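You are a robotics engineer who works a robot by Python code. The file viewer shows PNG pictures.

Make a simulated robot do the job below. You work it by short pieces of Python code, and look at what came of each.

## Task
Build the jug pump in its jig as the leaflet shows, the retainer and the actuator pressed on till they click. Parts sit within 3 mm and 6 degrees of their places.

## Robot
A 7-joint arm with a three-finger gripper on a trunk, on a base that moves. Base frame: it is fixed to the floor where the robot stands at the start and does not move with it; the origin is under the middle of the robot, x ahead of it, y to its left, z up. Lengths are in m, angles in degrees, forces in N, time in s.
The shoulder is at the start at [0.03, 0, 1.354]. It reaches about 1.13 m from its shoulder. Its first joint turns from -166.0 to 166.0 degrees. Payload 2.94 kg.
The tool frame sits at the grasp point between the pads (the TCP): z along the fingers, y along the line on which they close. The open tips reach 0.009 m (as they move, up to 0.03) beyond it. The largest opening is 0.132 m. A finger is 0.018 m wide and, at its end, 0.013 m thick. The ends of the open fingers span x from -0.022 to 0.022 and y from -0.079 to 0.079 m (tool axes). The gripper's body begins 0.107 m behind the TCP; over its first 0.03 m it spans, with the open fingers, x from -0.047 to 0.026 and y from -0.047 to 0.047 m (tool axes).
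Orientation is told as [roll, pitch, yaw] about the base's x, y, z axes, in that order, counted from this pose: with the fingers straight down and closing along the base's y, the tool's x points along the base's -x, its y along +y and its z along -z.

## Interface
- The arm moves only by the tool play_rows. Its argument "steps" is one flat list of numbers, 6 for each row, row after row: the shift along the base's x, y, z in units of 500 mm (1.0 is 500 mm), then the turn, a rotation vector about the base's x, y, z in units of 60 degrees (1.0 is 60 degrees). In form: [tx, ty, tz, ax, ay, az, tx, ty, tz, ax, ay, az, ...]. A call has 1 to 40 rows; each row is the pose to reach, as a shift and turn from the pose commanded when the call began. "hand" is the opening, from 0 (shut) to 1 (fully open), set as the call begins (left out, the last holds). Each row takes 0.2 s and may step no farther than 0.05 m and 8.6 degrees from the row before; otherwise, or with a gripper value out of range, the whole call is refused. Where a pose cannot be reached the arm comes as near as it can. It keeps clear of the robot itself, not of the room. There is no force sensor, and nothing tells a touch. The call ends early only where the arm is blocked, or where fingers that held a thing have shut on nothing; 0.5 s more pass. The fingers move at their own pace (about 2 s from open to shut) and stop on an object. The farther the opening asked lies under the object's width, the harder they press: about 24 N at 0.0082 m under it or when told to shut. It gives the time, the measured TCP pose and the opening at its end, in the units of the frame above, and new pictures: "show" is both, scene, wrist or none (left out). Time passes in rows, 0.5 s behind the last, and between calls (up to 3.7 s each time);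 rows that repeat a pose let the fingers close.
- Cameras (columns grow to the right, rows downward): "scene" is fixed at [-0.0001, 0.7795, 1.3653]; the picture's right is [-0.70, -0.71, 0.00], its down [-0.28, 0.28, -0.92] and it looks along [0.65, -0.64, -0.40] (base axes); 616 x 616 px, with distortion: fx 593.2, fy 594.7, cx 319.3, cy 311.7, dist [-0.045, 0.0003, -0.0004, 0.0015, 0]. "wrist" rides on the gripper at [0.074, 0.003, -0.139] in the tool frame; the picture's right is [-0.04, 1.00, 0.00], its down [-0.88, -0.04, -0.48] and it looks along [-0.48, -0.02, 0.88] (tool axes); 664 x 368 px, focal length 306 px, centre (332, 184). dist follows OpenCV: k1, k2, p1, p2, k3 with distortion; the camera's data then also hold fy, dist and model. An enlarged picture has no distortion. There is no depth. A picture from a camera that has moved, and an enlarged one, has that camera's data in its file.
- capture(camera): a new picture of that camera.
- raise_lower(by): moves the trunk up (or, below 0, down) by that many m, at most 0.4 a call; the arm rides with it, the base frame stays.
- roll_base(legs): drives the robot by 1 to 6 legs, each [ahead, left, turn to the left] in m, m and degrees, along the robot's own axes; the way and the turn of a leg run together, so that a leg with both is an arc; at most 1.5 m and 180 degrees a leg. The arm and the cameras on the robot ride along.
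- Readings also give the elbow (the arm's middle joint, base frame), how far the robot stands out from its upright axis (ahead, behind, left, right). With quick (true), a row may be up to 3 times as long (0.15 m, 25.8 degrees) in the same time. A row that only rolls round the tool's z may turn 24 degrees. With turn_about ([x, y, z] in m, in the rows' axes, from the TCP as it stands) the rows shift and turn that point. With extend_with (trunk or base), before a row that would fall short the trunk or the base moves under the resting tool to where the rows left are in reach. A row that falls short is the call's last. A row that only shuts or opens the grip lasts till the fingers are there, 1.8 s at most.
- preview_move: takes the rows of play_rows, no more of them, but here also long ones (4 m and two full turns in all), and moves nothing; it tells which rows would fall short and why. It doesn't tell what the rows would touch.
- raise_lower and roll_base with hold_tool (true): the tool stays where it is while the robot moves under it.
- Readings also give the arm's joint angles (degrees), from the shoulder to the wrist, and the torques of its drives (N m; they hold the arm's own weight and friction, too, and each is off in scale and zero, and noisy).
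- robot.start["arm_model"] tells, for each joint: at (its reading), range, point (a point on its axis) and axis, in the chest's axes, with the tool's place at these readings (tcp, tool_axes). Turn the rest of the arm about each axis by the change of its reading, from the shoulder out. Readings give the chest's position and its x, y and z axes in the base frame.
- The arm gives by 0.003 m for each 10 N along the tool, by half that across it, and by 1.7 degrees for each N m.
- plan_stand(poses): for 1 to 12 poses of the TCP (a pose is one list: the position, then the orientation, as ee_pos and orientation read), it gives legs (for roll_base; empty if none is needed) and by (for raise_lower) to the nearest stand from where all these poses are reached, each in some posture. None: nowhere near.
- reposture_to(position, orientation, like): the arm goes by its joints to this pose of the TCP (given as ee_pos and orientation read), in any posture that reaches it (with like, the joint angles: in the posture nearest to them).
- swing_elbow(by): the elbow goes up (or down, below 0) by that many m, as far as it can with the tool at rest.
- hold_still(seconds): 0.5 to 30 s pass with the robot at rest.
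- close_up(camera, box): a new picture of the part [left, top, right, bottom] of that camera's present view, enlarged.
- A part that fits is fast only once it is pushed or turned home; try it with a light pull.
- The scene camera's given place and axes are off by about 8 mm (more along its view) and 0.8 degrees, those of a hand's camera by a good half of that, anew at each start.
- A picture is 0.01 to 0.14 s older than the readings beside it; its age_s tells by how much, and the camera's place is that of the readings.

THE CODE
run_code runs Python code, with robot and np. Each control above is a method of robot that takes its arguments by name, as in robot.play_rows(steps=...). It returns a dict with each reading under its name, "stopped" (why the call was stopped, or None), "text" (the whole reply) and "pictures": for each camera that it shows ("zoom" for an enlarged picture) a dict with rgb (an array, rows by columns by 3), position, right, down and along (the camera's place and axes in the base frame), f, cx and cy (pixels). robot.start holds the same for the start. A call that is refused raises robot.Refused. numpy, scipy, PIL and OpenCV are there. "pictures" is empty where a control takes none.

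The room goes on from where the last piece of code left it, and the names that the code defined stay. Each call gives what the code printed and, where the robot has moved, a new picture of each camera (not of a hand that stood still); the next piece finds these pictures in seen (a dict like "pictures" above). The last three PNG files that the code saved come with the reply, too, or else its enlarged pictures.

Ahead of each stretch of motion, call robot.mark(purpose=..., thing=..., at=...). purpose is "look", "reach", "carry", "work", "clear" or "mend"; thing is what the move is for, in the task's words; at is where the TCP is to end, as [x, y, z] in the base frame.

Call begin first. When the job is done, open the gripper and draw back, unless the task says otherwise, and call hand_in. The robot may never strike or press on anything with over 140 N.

Request:
begin()

```text
The code runs in /workdir/runs/start0.
t: 0.0
ee_pos: [0.4748, -0.2493, 1.1819]
orientation: [0.1, 0.1, 0.0]
grip_width: 0.1319
joint angles: [29.4, 9.5, 25.6, 103.2, 0.1, 41.5, -29.5]
joint torques: [-0.45, -24.21, -19.21, -9.43, 0.02, 0.03, -0.06]
elbow: [0.2037, -0.0989, 1.7365]
trunk travel left (down, up): [-0.418, 0.122]
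robot x, y, heading: [-0.0018, 0.0009, -0.1]
stands out: [0.541, 0.27, 0.27, 0.338]
chest position: [0.0054, -0.0015, 1.3533]
chest axes: [[1.0, 0.0, -0.0038], [0.0, 1.0, 0.0009], [0.0038, -0.0009, 1.0]]
at 0 s; pictures: scene, wrist
```

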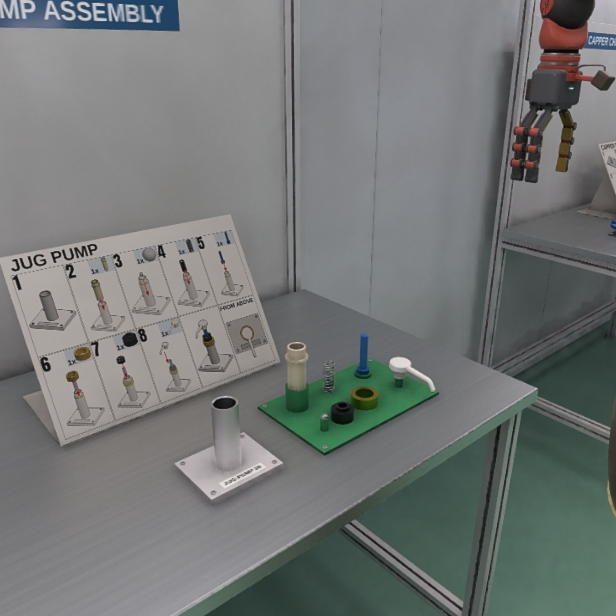

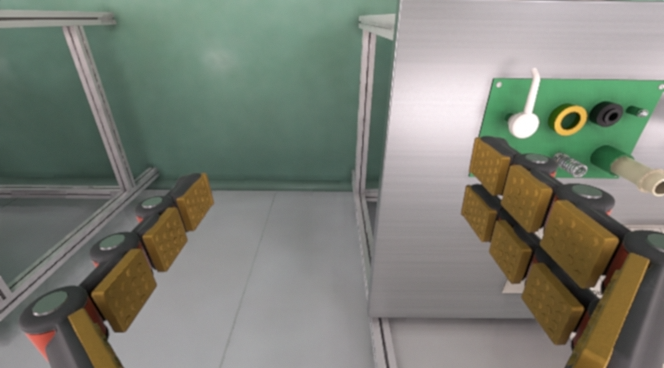

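```python
from PIL import Image
import json
def sv(p,name):
    Image.fromarray(p['rgb']).save(name)
print({k:(v if k!='pictures' else None) for k,v in robot.start.items()})
for k,p in robot.start['pictures'].items():
    print(k,{a:b for a,b in p.items() if a!='rgb'})
r=robot.close_up(camera='scene',box=[0,205,150,355]); sv(r['pictures']['zoom'],'a.png')
print({a:b for a,b in r['pictures']['zoom'].items() if a!='rgb'}, r['pictures']['zoom']['rgb'].shape)
r=robot.close_up(camera='scene',box=[130,205,280,355]); sv(r['pictures']['zoom'],'b.png')
r=robot.close_up(camera='scene',box=[20,300,170,450]); sv(r['pictures']['zoom'],'c.png')
```

```text
{'stopped': None, 'text': 't: 0.0\nee_pos: [0.4748, -0.2493, 1.1819]\norientation: [0.1, 0.1, 0.0]\ngrip_width: 0.1319\njoint angles: [29.4, 9.5, 25.6, 103.2, 0.1, 41.5, -29.5]\njoint torques: [-0.45, -24.21, -19.21, -9.43, 0.02, 0.03, -0.06]\nelbow: [0.2037, -0.0989, 1.7365]\ntrunk travel left (down, up): [-0.418, 0.122]\nrobot x, y, heading: [-0.0018, 0.0009, -0.1]\nstands out: [0.541, 0.27, 0.27, 0.338]\nchest position: [0.0054, -0.0015, 1.3533]\nchest axes: [[1.0, 0.0, -0.0038], [0.0, 1.0, 0.0009], [0.0038, -0.0009, 1.0]]', 't': 0.0, 'ee_pos': [0.4748, -0.2493, 1.1819], 'orientation': [0.1, 0.1, 0.0], 'grip_width': 0.1319, 'joint angles': [29.4, 9.5, 25.6, 103.2, 0.1, 41.5, -29.5], 'joint torques': [-0.45, -24.21, -19.21, -9.43, 0.02, 0.03, -0.06], 'elbow': [0.2037, -0.0989, 1.7365], 'trunk travel left (down, up)': [-0.418, 0.122], 'robot x, y, heading': [-0.0018, 0.0009, -0.1], 'stands out': [0.541, 0.27, 0.27, 0.338], 'chest position': [0.0054, -0.0015, 1.3533], 'chest axes': [[1.0, 0.0, -0.0038], [0.0, 1.0, 0.0009], [0.0038, -0.0009, 1.0]], 'pictures': None, 'arm_model': {'at': [29.44, 9.51, 25.63, 103.21, 0.11, 41.51, -29.52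], 'range': [[-164.0, 164.0], [-84.0, 118.0], [-26.0, 95.0], [2.0, 147.0], [-164.0, 164.0], [-115.0, 115.0], [-172.0, 172.0]], 'point': [[0.0256, 0.001, -0.1768], [0.0249, 0.0012, 0.0012], [0.0562, -0.0168, 0.2218], [0.1973, -0.0966, 0.3814], [0.3011, -0.1551, 0.3107], [0.4643, -0.247, 0.1017], [0.4648, -0.247, 0.0317]], 'axis': [[0.0038, -0.0009, -1.0], [0.4915, 0.8709, 0.0011], [0.4915, 0.8709, 0.0011], [0.4915, 0.8709, 0.0011], [0.5815, -0.3273, -0.7448], [0.4928, 0.8702, 0.0024], [0.0065, -0.001, -1.0]], 'slides': [False, False, False, False, False, False, False], 'tcp': [0.4661, -0.2472, -0.1663], 'tool_axes': [[-1.0, 0.0, -0.0065], [0.0, 1.0, -0.001], [0.0065, -0.001, -1.0]]}}
scene {'position': array([-1.0000e-04,  7.7950e-01,  1.3653e+00]), 'right': array([-0.7019, -0.7123,  0.    ]), 'down': array([-0.2831,  0.279 , -0.9176]), 'along': array([ 0.6536, -0.6441, -0.3975]), 'f': 593.2, 'cx': 319.3, 'cy': 311.7, 'fy': 594.7, 'dist': array([-0.045 ,  0.0003, -0.0004,  0.0015,  0.    ]), 'model': 'radial', 'age_s': 0.115}
wrist {'position': array([ 0.4016, -0.247 ,  1.3212]), 'right': array([4.370e-02, 9.991e-01, 6.000e-04]), 'down': array([ 0.8796, -0.0387,  0.4742]), 'along': array([ 0.4737, -0.0202, -0.8804]), 'f': 306.5, 'cx': 332.0, 'cy': 184.0, 'age_s': 0.111}
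{'position': array([-1.0000e-04,  7.7950e-01,  1.3653e+00]), 'right': array([-0.7019, -0.7123,  0.    ]), 'down': array([-0.2831,  0.279 , -0.9176]), 'along': array([ 0.6536, -0.6441, -0.3975]), 'f': 2361.0, 'cx': 1293.3, 'cy': 435.8, 'age_s': 0.115} (616, 616, 3)
at 0 s; pictures: a.png, b.png, c.png
```

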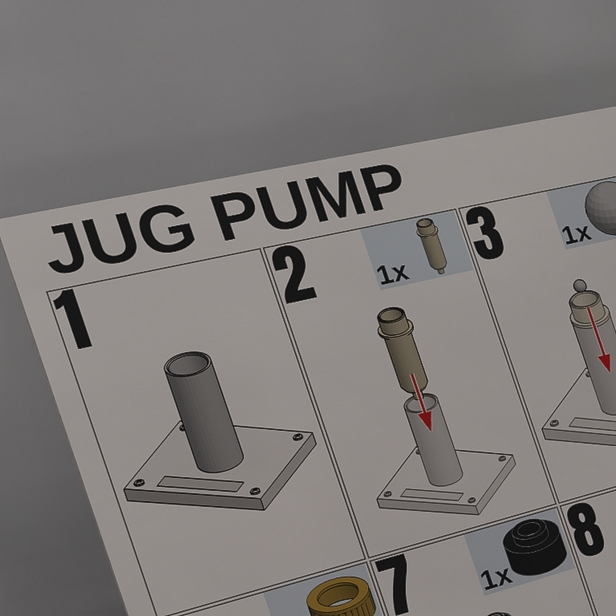

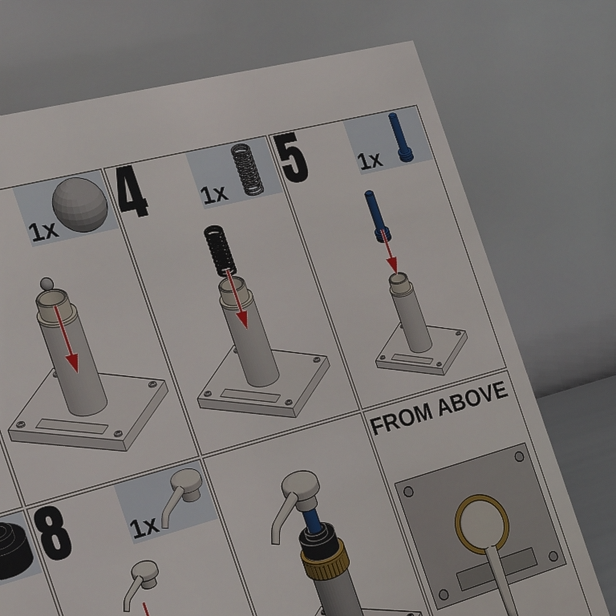

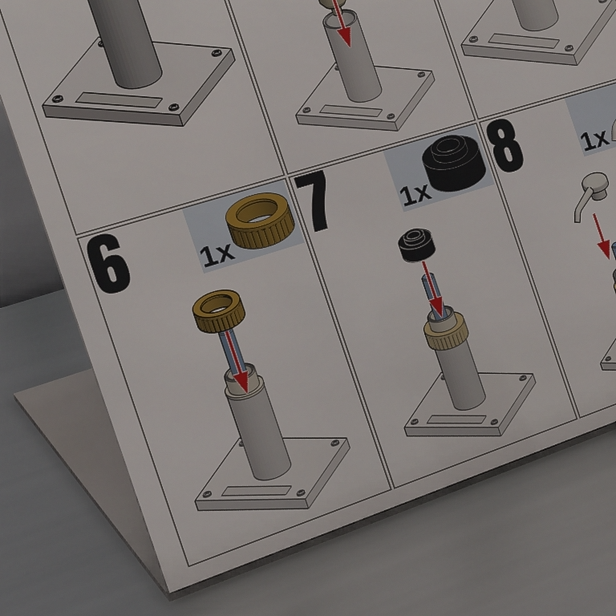

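```python
Z={}
def zoom(cam,box,name):
    r=robot.close_up(camera=cam,box=box); p=r['pictures']['zoom']; Z[name]=p; sv(p,name+'.png'); return p
zoom('scene',[175,285,280,390],'fin')
zoom('scene',[255,325,365,435],'t1')
zoom('scene',[335,320,445,430],'t2')
```

```text
at 0 s; pictures: fin.png, t1.png, t2.png
```

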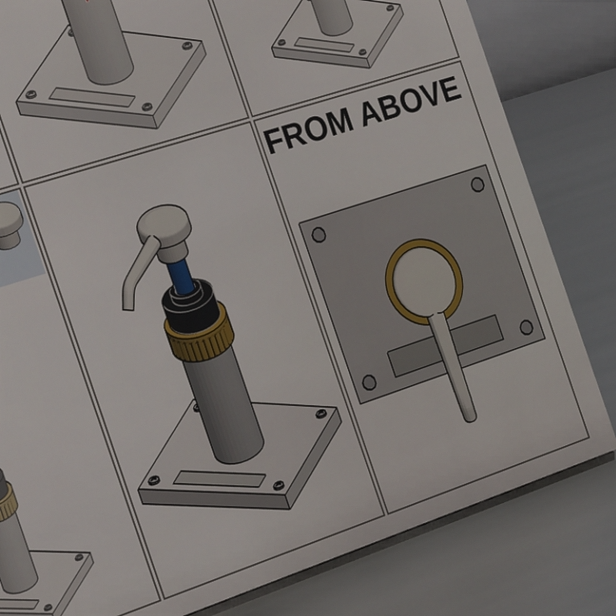

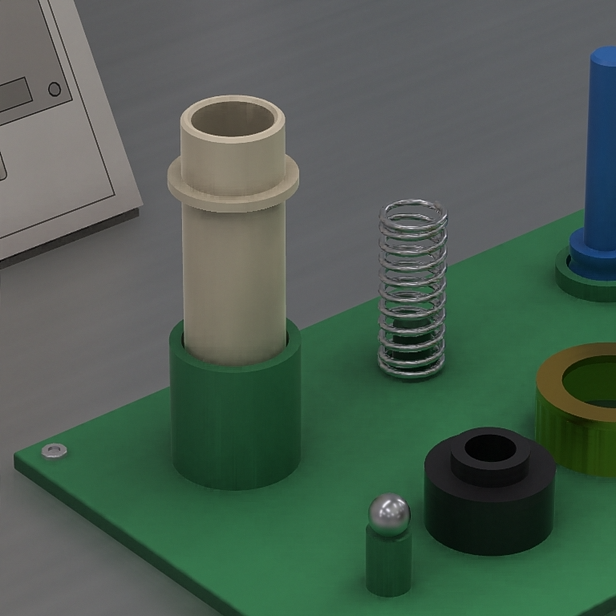

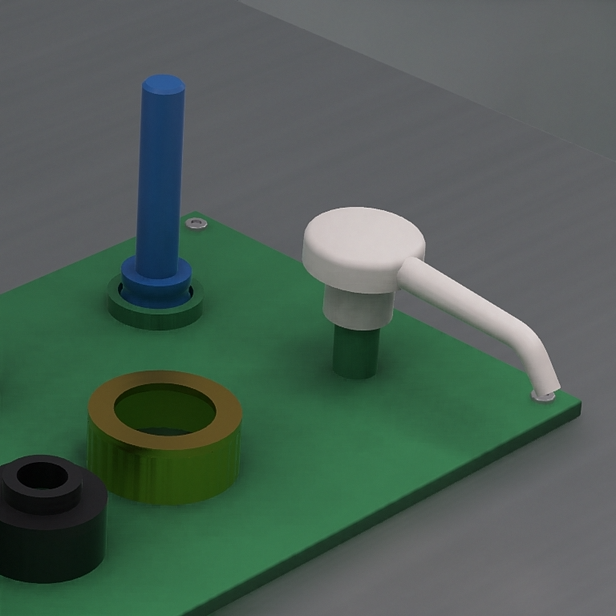

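```python
zoom('scene',[170,385,290,505],'jig')
zoom('scene',[470,40,616,186],'hand')
p=zoom('wrist',[470,50,664,210],'w0')
print({a:b for a,b in p.items() if a!='rgb'}, p['rgb'].shape)
```

```text
{'position': array([ 0.4016, -0.247 ,  1.3212]), 'right': array([4.370e-02, 9.991e-01, 6.000e-04]), 'down': array([ 0.8796, -0.0387,  0.4742]), 'along': array([ 0.4737, -0.0202, -0.8804]), 'f': 704.9, 'cx': -99.6, 'cy': 308.2, 'age_s': 0.111} (368, 664, 3)
at 0 s; pictures: jig.png, hand.png, w0.png
```

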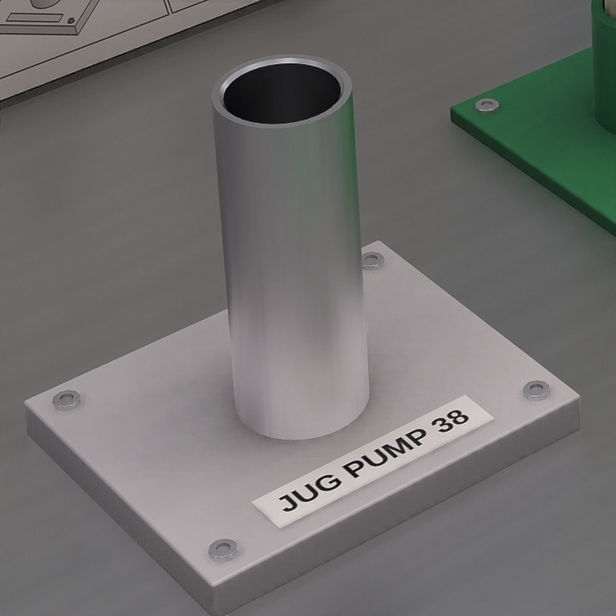

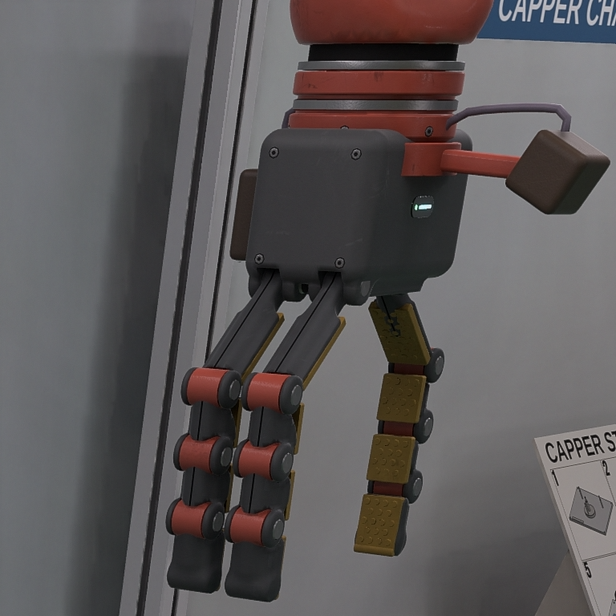

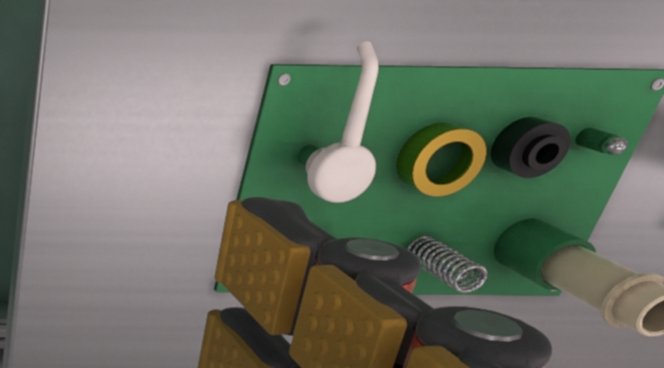

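```python
import cv2
from scipy.spatial.transform import Rotation as Rot
from scipy.optimize import least_squares
np.set_printoptions(precision=4,suppress=True,linewidth=150)
def ray(p,uv):
    u,v=uv
    if 'dist' in p:
        K=np.array([[p['f'],0,p['cx']],[0,p['fy'],p['cy']],[0,0,1]])
        x,y=cv2.undistortPoints(np.array([[[u,v]]],float),K,np.array(p['dist']))[0,0]
    else:
        x=(u-p['cx'])/p['f']; y=(v-p['cy'])/p['f']
    d=x*p['right']+y*p['down']+p['along']
    return np.array(p['position']),d/np.linalg.norm(d)
def proj(p,X):
    X=np.atleast_2d(X)-p['position']
    x=X@p['right']/(X@p['along']); y=X@p['down']/(X@p['along'])
    if 'dist' in p:
        k1,k2,p1,p2,k3=p['dist']; r2=x*x+y*y; s=1+k1*r2+k2*r2*r2
        x,y=x*s+2*p1*x*y+p2*(r2+2*x*x), y*s+p1*(r2+2*y*y)+2*p2*x*y
        return np.c_[p['f']*x+p['cx'],p['fy']*y+p['cy']]
    return np.c_[p['f']*x+p['cx'],p['f']*y+p['cy']]
def tri(obs):
    A=np.zeros((3,3));b=np.zeros(3);R=[]
    for p,uv in obs:
        o,d=ray(p,uv);M=np.eye(3)-np.outer(d,d);A+=M;b+=M@o;R.append((o,M))
    X=np.linalg.solve(A,b)
    return X,[np.linalg.norm(M@(X-o)) for o,M in R]
def onz(p,uv,z):
    o,d=ray(p,uv);return o+d*(z-o[2])/d[2]
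for n,a,ua,ub in [('screw','t2',(543,397),(285,79)),('ball','t1',(389,513),(616,145)),('ret','t1',(490,447),(547,153)),('collar','t2',(165,409),(450,163)),('act','t2',(364,234),(343,174)),('spring','t1',(413,215),(471,277)),('body','t1',(233,118),(660,315))]:
    print(n,tri([(Z[a],ua),(Z['w0'],ub)]))
zoom('scene',[290,385,390,485],'t3')
```

```text
screw (array([0.5014, 0.0095, 0.8261]), [np.float64(0.0015293692605494185), np.float64(0.001529369260549441)])
ball (array([0.5496, 0.228 , 0.8516]), [np.float64(0.0012347843410145086), np.float64(0.0012347843410144732)])
ret (array([0.5531, 0.1836, 0.8517]), [np.float64(0.0012611330240098306), np.float64(0.0012611330240098113)])
collar (array([0.5586, 0.1244, 0.8462]), [np.float64(0.001694475173452127), np.float64(0.0016944751734521825)])
act (array([0.5544, 0.0358, 0.8735]), [np.float64(0.0011928485909957324), np.float64(0.0011928485909957264)])
spring (array([0.6296, 0.138 , 0.8807]), [np.float64(0.0017617032590160548), np.float64(0.0017617032590159269)])
body (array([0.6302, 0.2112, 0.9398]), [np.float64(0.00187737007570907), np.float64(0.0018773700757091212)])
at 0 s; pictures: t3.png
```

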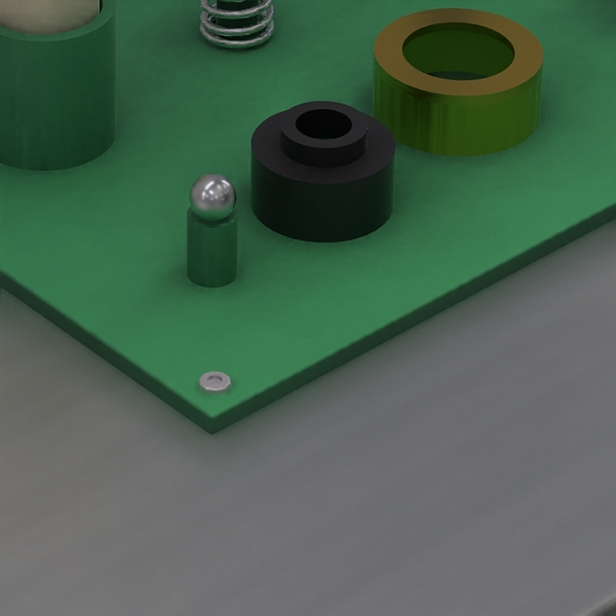

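```python
zt=0.825
def vert(p,uv,xy):
    o,d=ray(p,uv); t=((np.array(xy)-o[:2])@d[:2])/(d[:2]@d[:2]); return o+t*d
c=onz(Z['t3'],(213,419),zt); print('tray corner',c,vert(Z['t3'],(213,434),c[:2]))
for n,a,uv in [('s1','t2',(543,397)),('s2','t3',(214,381)),('s3','t1',(54,451)),('s4','t2',(196,223))]:
    print(n,onz(Z[a],uv,zt+0.001))
c=onz(Z['jig'],(579,428),0.819); print('jig corner',c,vert(Z['jig'],(580,397),c[:2]))
zj=vert(Z['jig'],(580,397),c[:2])[2]
J=[onz(Z['jig'],uv,zj+0.001) for uv in [(66,398),(222,548),(536,388),(371,259)]]
print(np.array(J)); jc=np.mean(J,0); print(jc, vert(Z['jig'],(282,91),jc[:2]))
def dia(p,px,X): return px/p['f']*((X-p['position'])@p['along'])
print('jig OD',dia(Z['jig'],142,vert(Z['jig'],(282,91),jc[:2])),'ID',dia(Z['jig'],118,vert(Z['jig'],(282,91),jc[:2])))
B=np.array([0.6302, 0.2112, 0.9398])
print('body',dia(Z['t1'],105,B),dia(Z['t1'],84,B),dia(Z['t1'],132,B),vert(Z['t1'],(233,175),B[:2]),vert(Z['t1'],(235,343),B[:2]))
P=onz(Z['t2'],(156,305),zt);print('piston',P,vert(Z['t2'],(163,83),P[:2]),dia(Z['t2'],43,P),dia(Z['t2'],70,P),vert(Z['t2'],(157,270),P[:2]))
print(robot.plan_stand(poses=[[0.63,0.211,0.95,0,0,0],[jc[0],jc[1],1.12,0,0,0],[jc[0],jc[1],0.97,0,0,0],[0.55,0.228,0.87,0,0,0],[0.558,0.124,0.86,0,0,60],[0.554,0.036,0.89,0,0,0],[0.63,0.06,0.9,0,0,0]])['text'])
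```

```text
tray corner [0.5081 0.2678 0.825 ] [0.5081 0.2678 0.8206]
s1 [0.4996 0.0097 0.826 ]
s2 [0.5177 0.2579 0.826 ]
s3 [0.6692 0.2489 0.826 ]
s4 [ 0.6518 -0.0004  0.826 ]
jig corner [0.5296 0.3313 0.819 ] [0.5293 0.3309 0.8297]
[[0.6293 0.435  0.8307]
 [0.547  0.4401 0.8307]
 [0.54   0.338  0.8307]
 [0.622  0.3331 0.8307]]
[0.5846 0.3865 0.8307] [0.5841 0.3858 0.93  ]
jig OD 0.03815022351787122 ID 0.031702298416259184
body 0.03000269942981265 0.024002159543850123 0.03771767928319305 [0.6296 0.2105 0.9198] [0.6298 0.2107 0.864 ]
piston [0.6246 0.051  0.825 ] [0.6247 0.0511 0.9062] 0.014192059034100209 0.023103351915977087 [0.6247 0.0511 0.8381]
legs: []
by: 0.0
at 0 s; pictures: scene, wrist
```

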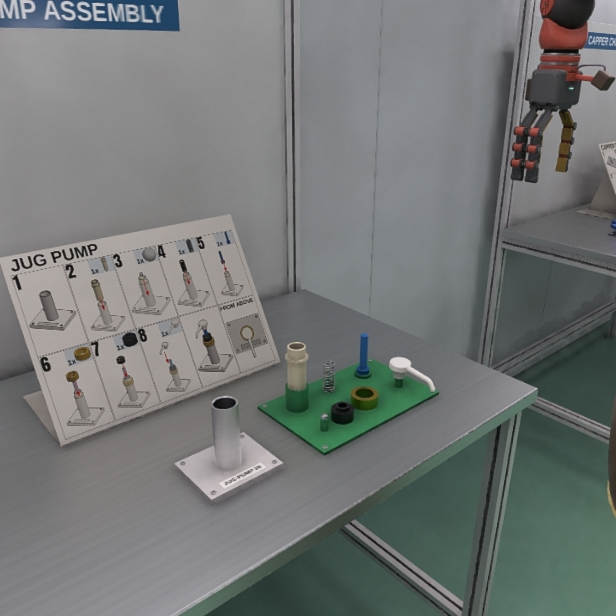

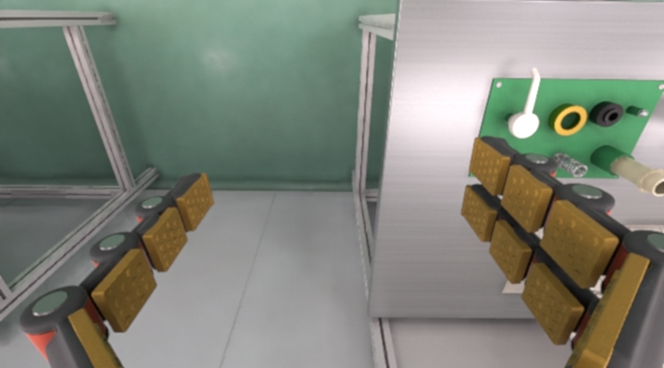

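```python
ST={'last':robot.start}
R0=np.diag([-1.,1,-1])
def Rori(o): return Rot.from_euler('xyz',o,degrees=True).as_matrix()@R0
def zoom(cam,box,name,save=True):
    r=robot.close_up(camera=cam,box=[int(round(b)) for b in box]); p=dict(r['pictures']['zoom']); p['cam']=cam
    p['ee']=np.array(ST['last']['ee_pos']); p['ori']=np.array(ST['last']['orientation']); p['w']=ST['last']['grip_width']; p['t']=ST['last']['t']
    Z[name]=p
    if save: sv(p,name+'.png')
    return p
def zat(cam,X,name,save=True,k=6):
    p=robot.capture(camera=cam)['pictures'][cam] if cam=='wrist' else robot.start['pictures']['scene']
    u,v=proj(p,X)[0]; H,W=p['rgb'].shape[:2]; w=W/k; h=H/k
    l=min(max(u-w/2,0),W-w); t=min(max(v-h/2,0),H-h)
    return zoom(cam,[l,t,l+w,t+h],name,save)
SC={'s1':[0.4996,0.0097,0.826],'s2':[0.5177,0.2579,0.826],'s3':[0.6692,0.2489,0.826],'s4':[0.6518,-0.0004,0.826],
'j1':J[0],'j2':J[1],'j3':J[2],'j4':J[3],'ball':[0.5496,0.228,0.8516],'ret':[0.5531,0.1836,0.8517],'collar':[0.5586,0.1244,0.8462],'body':B,'jig':[0.5841,0.3858,0.93],'act':[0.5544,0.0358,0.8735],'spring':[0.6296,0.138,0.8807],'piston':[0.6247,0.0511,0.9062]}
for n,X in SC.items(): zat('scene',np.array(X),'S0_'+n,save=False)
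for n in ['s1','s2','ball','ret','collar','act','spring','body']: zat('wrist',np.array(SC[n]),'W0_'+n,save=False)
zoom('wrist',[470,55,640,149],'W0_spout',False)
zoom('scene',[495,90,597,192],'S0_fing',False); zoom('scene',[510,40,612,142],'S0_palm',False)
CMD={'p':np.array(robot.start['ee_pos']),'R':Rot.from_euler('xyz',robot.start['orientation'],degrees=True)}
def mkrows(wps,ori=None,v=0.2,acc=0.35,rad=0.04,vend=0.0,turn=(0,1),hold=0):
    pts=[CMD['p']]+[np.array(w,float) for w in wps]
    D=[pts[0]]
    for i in range(1,len(pts)-1):
        a,b,c=pts[i-1],pts[i],pts[i+1]; la=np.linalg.norm(b-a); lc=np.linalg.norm(c-b)
        rr=rad[i-1] if hasattr(rad,'__len__') else rad
        ra,rc=(rr if hasattr(rr,'__len__') else (rr,rr))
        ra=min(ra,la*(1 if i==1 else .5)); rc=min(rc,lc*(1 if i==len(pts)-2 else .5))
        p0=b+(a-b)/la*ra; p2=b+(c-b)/lc*rc
        for s in np.linspace(0,1,20): D.append((1-s)**2*p0+2*s*(1-s)*b+s*s*p2)
    D.append(pts[-1]); D=np.array(D); S=np.r_[0,np.cumsum(np.linalg.norm(np.diff(D,axis=0),axis=1))]; L=S[-1]
    R1=CMD['R'] if ori is None else Rot.from_euler('xyz',ori,degrees=True)
    rv=(R1*CMD['R'].inv()).as_rotvec(degrees=True)
    vv=min(v,np.sqrt(max(L,1e-6)*acc)); ta=vv/acc; T=max(L,1e-6)/vv+ta
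    n=max(1,int(np.ceil(T/0.2)))
    while True:
        t=np.linspace(0,T,n+1)[1:]
        s=np.where(t<ta,0.5*acc*t*t,np.where(t>T-ta,L-0.5*acc*(T-t)**2,vv*(t-ta/2)))
        P=np.stack([np.interp(s,S,D[:,k]) for k in range(3)],1)
        f=np.clip((t/T-turn[0])/(turn[1]-turn[0]),0,1); f=f*f*(3-2*f)
        if np.max(np.diff(np.r_[0,f]))*np.linalg.norm(rv)<8.4: break
        n+=1
    rows=np.c_[(P-CMD['p'])/0.5,f[:,None]*rv/60]
    if hold: rows=np.r_[rows,np.repeat(rows[-1:],hold,0)]
    return rows,pts[-1],R1
def rep(r):
    ST['last']=r
    print('t',r['t'],'ee',r['ee_pos'],'ori',r['orientation'],'w',r['grip_width'],'stopped',r['stopped'],'| cmd',CMD['p'],'tq',r['joint torques'],'q',r['joint angles'])
def go(wps,ori=None,w=None,**k):
    rows,p,R=mkrows(wps,ori,**k)
    kw={} if w is None else {'hand':float(w/0.132)}
    r=robot.play_rows(steps=[float(x) for x in rows.ravel()],**kw)
    CMD['p']=p;CMD['R']=R; rep(r)
    if r['stopped']: print(r['text'])
    return r
def grip(w,n=1):
    r=robot.play_rows(steps=[0.]*6*n,hand=float(w/0.132)); rep(r); return r
rows,_,_=mkrows([[0.62,0.18,1.09],[0.63,0.211,1.01]],[0,0,0],rad=0.08,v=0.22)
print(len(rows)); print(robot.preview_move(steps=[float(x) for x in rows.ravel()])['text'])
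m=np.vstack([np.hstack([Z['W0_'+n]['rgb'] for n in ns]) for ns in (['s1','s2'],['ball','ret'],['collar','act'])]); Image.fromarray(m).save('m.png')
```

```text
16
every row is in reach
at 0 s; pictures: scene, wrist, m.png
```

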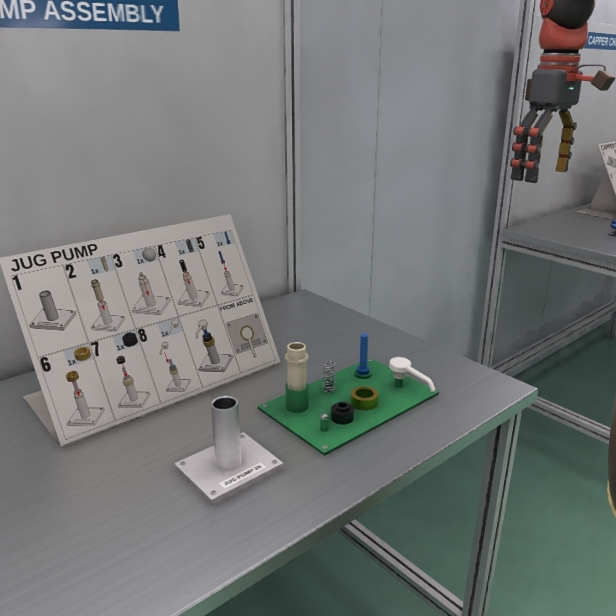

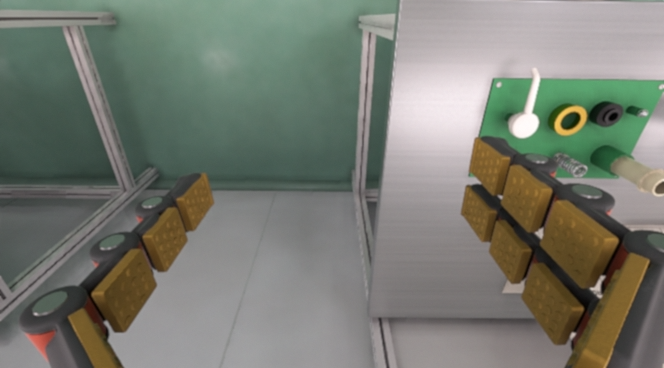

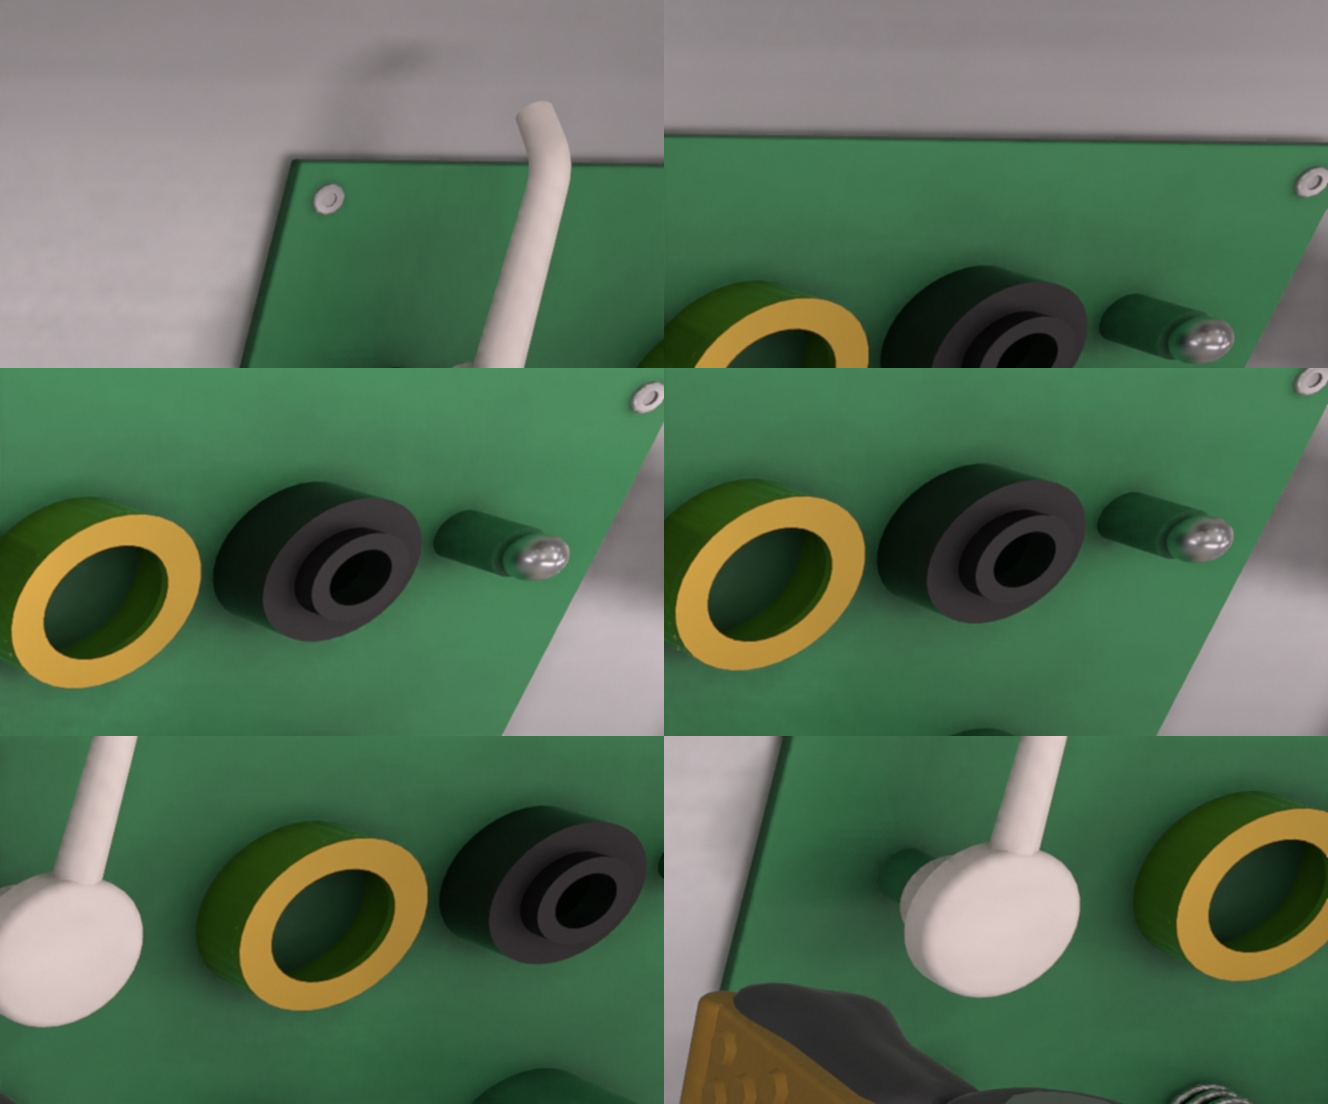

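```python
robot.mark(purpose='reach',thing='pump body',at=[0.63,0.211,0.953])
go([[0.62,0.19,1.10],[0.63,0.211,1.02]],[0,0,0],w=0.052,rad=0.08,v=0.22)
```

```text
t 4.3 ee [0.6298, 0.2123, 1.0209] ori [0.0, 0.0, -0.1] w 0.0525 stopped None | cmd [0.63  0.211 1.02 ] tq [0.14, -34.13, -21.22, -8.67, 0.02, 0.04, -0.07] q [-19.5, 35.9, 27.0, 80.4, -0.1, 36.5, 19.6]
at 4 s; pictures: scene, wrist
```

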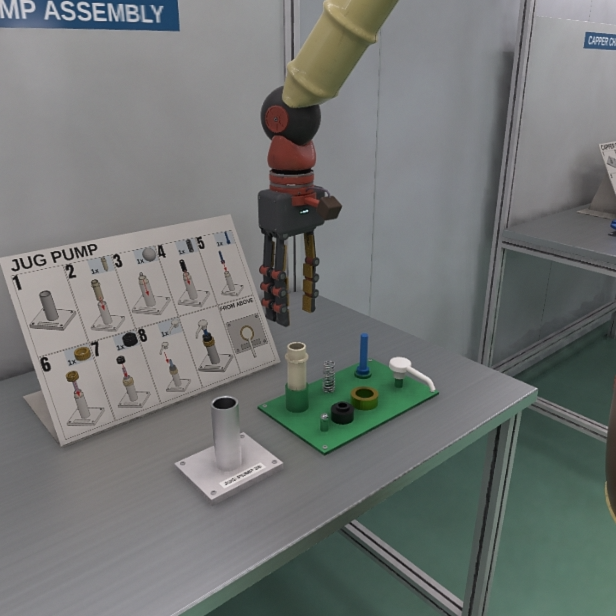

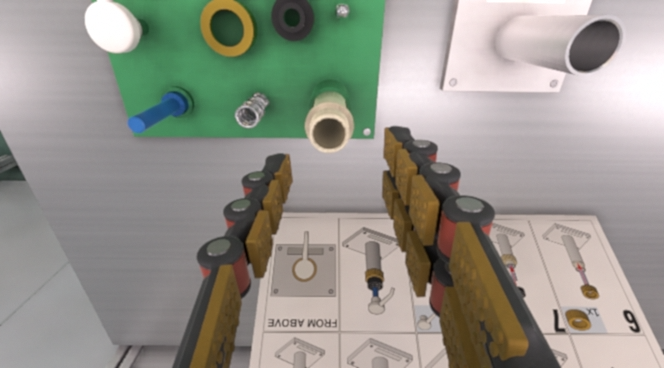

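```python
for n in ['s3','j1','j4','ball','ret','collar','act','spring','body','jig','piston']: zat('wrist',np.array(SC[n]),'W1_'+n,save=False,k=5 if n in('body','jig','collar','act') else 6)
zoom('scene',[240,265,345,370],'S1_fing')
zoom('wrist',[250,110,430,210],'W1_fing')
zoom('wrist',[255,215,440,335],'W1_leaf',False)
def mont(rows,name='m.png'):
    Image.fromarray(np.vstack([np.hstack([Z[n]['rgb'] if isinstance(n,str) else n for n in ns]) for ns in rows])).save(name)
mont([['W1_s3','W1_j1'],['W1_j4','W1_ball'],['W1_body','W1_jig'],['W1_spring','W1_leaf']])
```

```text
at 4 s; pictures: S1_fing.png, W1_fing.png, m.png
```

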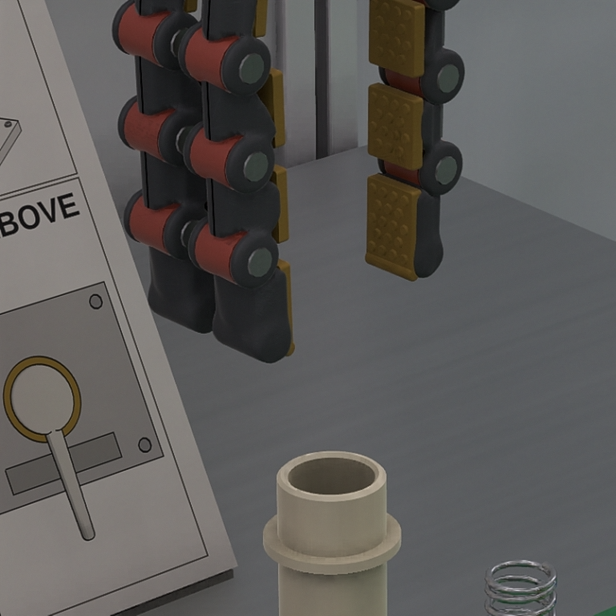

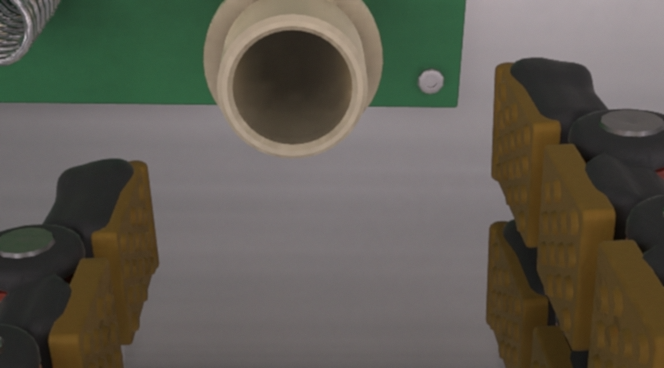

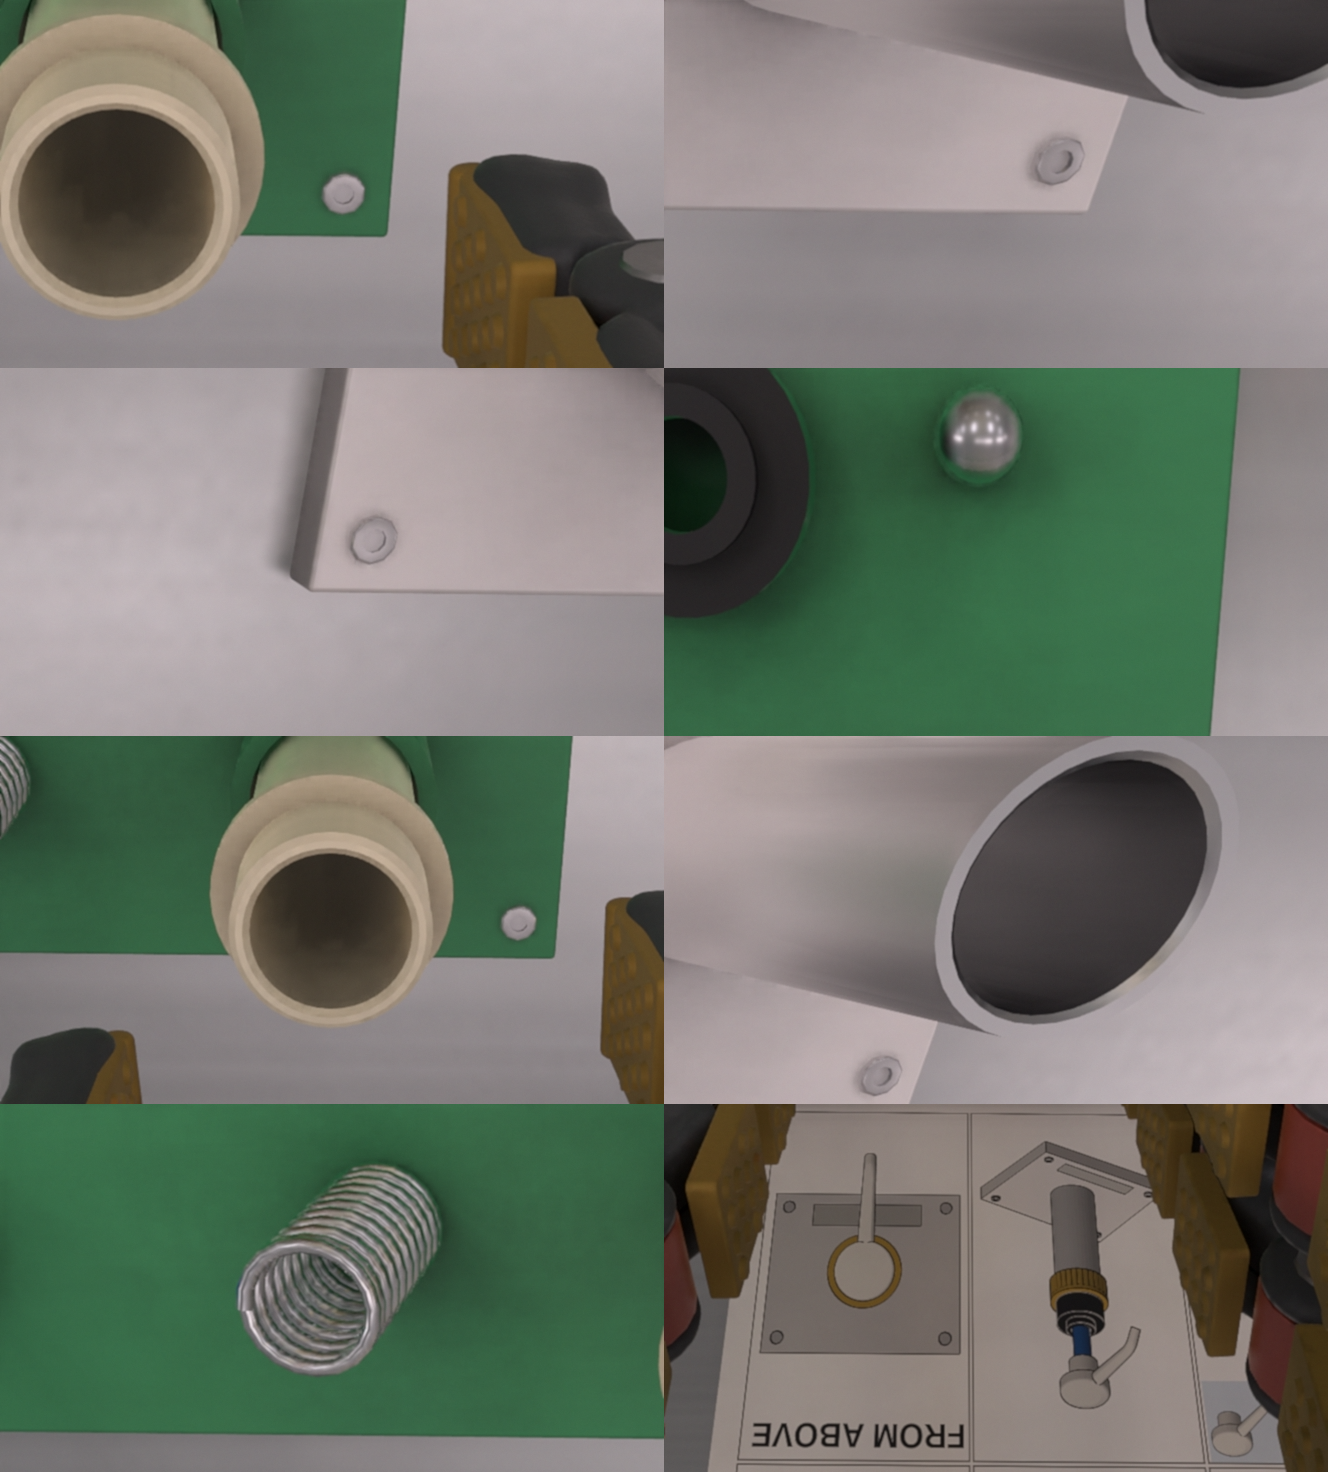

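```python
def crop(name,c,half=30,s=5,gain=1.0):
    im=Z[name]['rgb']; M=np.array([[s,0,-(c[0]-half)*s],[0,s,-(c[1]-half)*s]],float)
    o=cv2.warpAffine(im,M,(2*half*s,2*half*s),flags=cv2.INTER_CUBIC); o=np.clip(o*gain,0,255).astype(np.uint8)
    cv2.drawMarker(o,(half*s,half*s),(255,0,0),cv2.MARKER_CROSS,14,1); cv2.putText(o,name,(3,14),0,0.5,(255,255,0),1)
    return o
PT={}
for n in ['s1','s2','s3','s4','j1','j2','j3','j4']: PT[('S0_'+n,n)]=proj(Z['S0_'+n],np.array(SC[n]))[0]
PT[('W0_s1','s1')]=np.array([330,199.]);PT[('W0_s2','s2')]=np.array([1314-664,182.]);PT[('W1_s3','s3')]=np.array([344,194.]);PT[('W1_j1','j1')]=np.array([1062-664,161.]);PT[('W1_j4','j4')]=np.array([376,540-368.])
cs=[crop(k[0],v) for k,v in PT.items()]; cs+=[cs[0]*0]*3
mont([cs[i:i+4] for i in range(0,16,4)]); print(PT)
mont([['S0_fing','S0_jig'],['S0_ret','S0_body']],'m2.png')
```

```text
{('S0_s1', 's1'): array([304.587 , 307.1647]), ('S0_s2', 's2'): array([309.8373, 307.019 ]), ('S0_s3', 's3'): array([309.4244, 308.0084]), ('S0_s4', 's4'): array([308.3802, 306.6985]), ('S0_j1', 'j1'): array([310.2822, 307.4591]), ('S0_j2', 'j2'): array([310.5461, 306.8359]), ('S0_j3', 'j3'): array([308.6531, 304.3833]), ('S0_j4', 'j4'): array([309.3822, 308.3483]), ('W0_s1', 's1'): array([330., 199.]), ('W0_s2', 's2'): array([650., 182.]), ('W1_s3', 's3'): array([344., 194.]), ('W1_j1', 'j1'): array([398., 161.]), ('W1_j4', 'j4'): array([376., 172.])}
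at 4 s; pictures: m.png, m2.png
```

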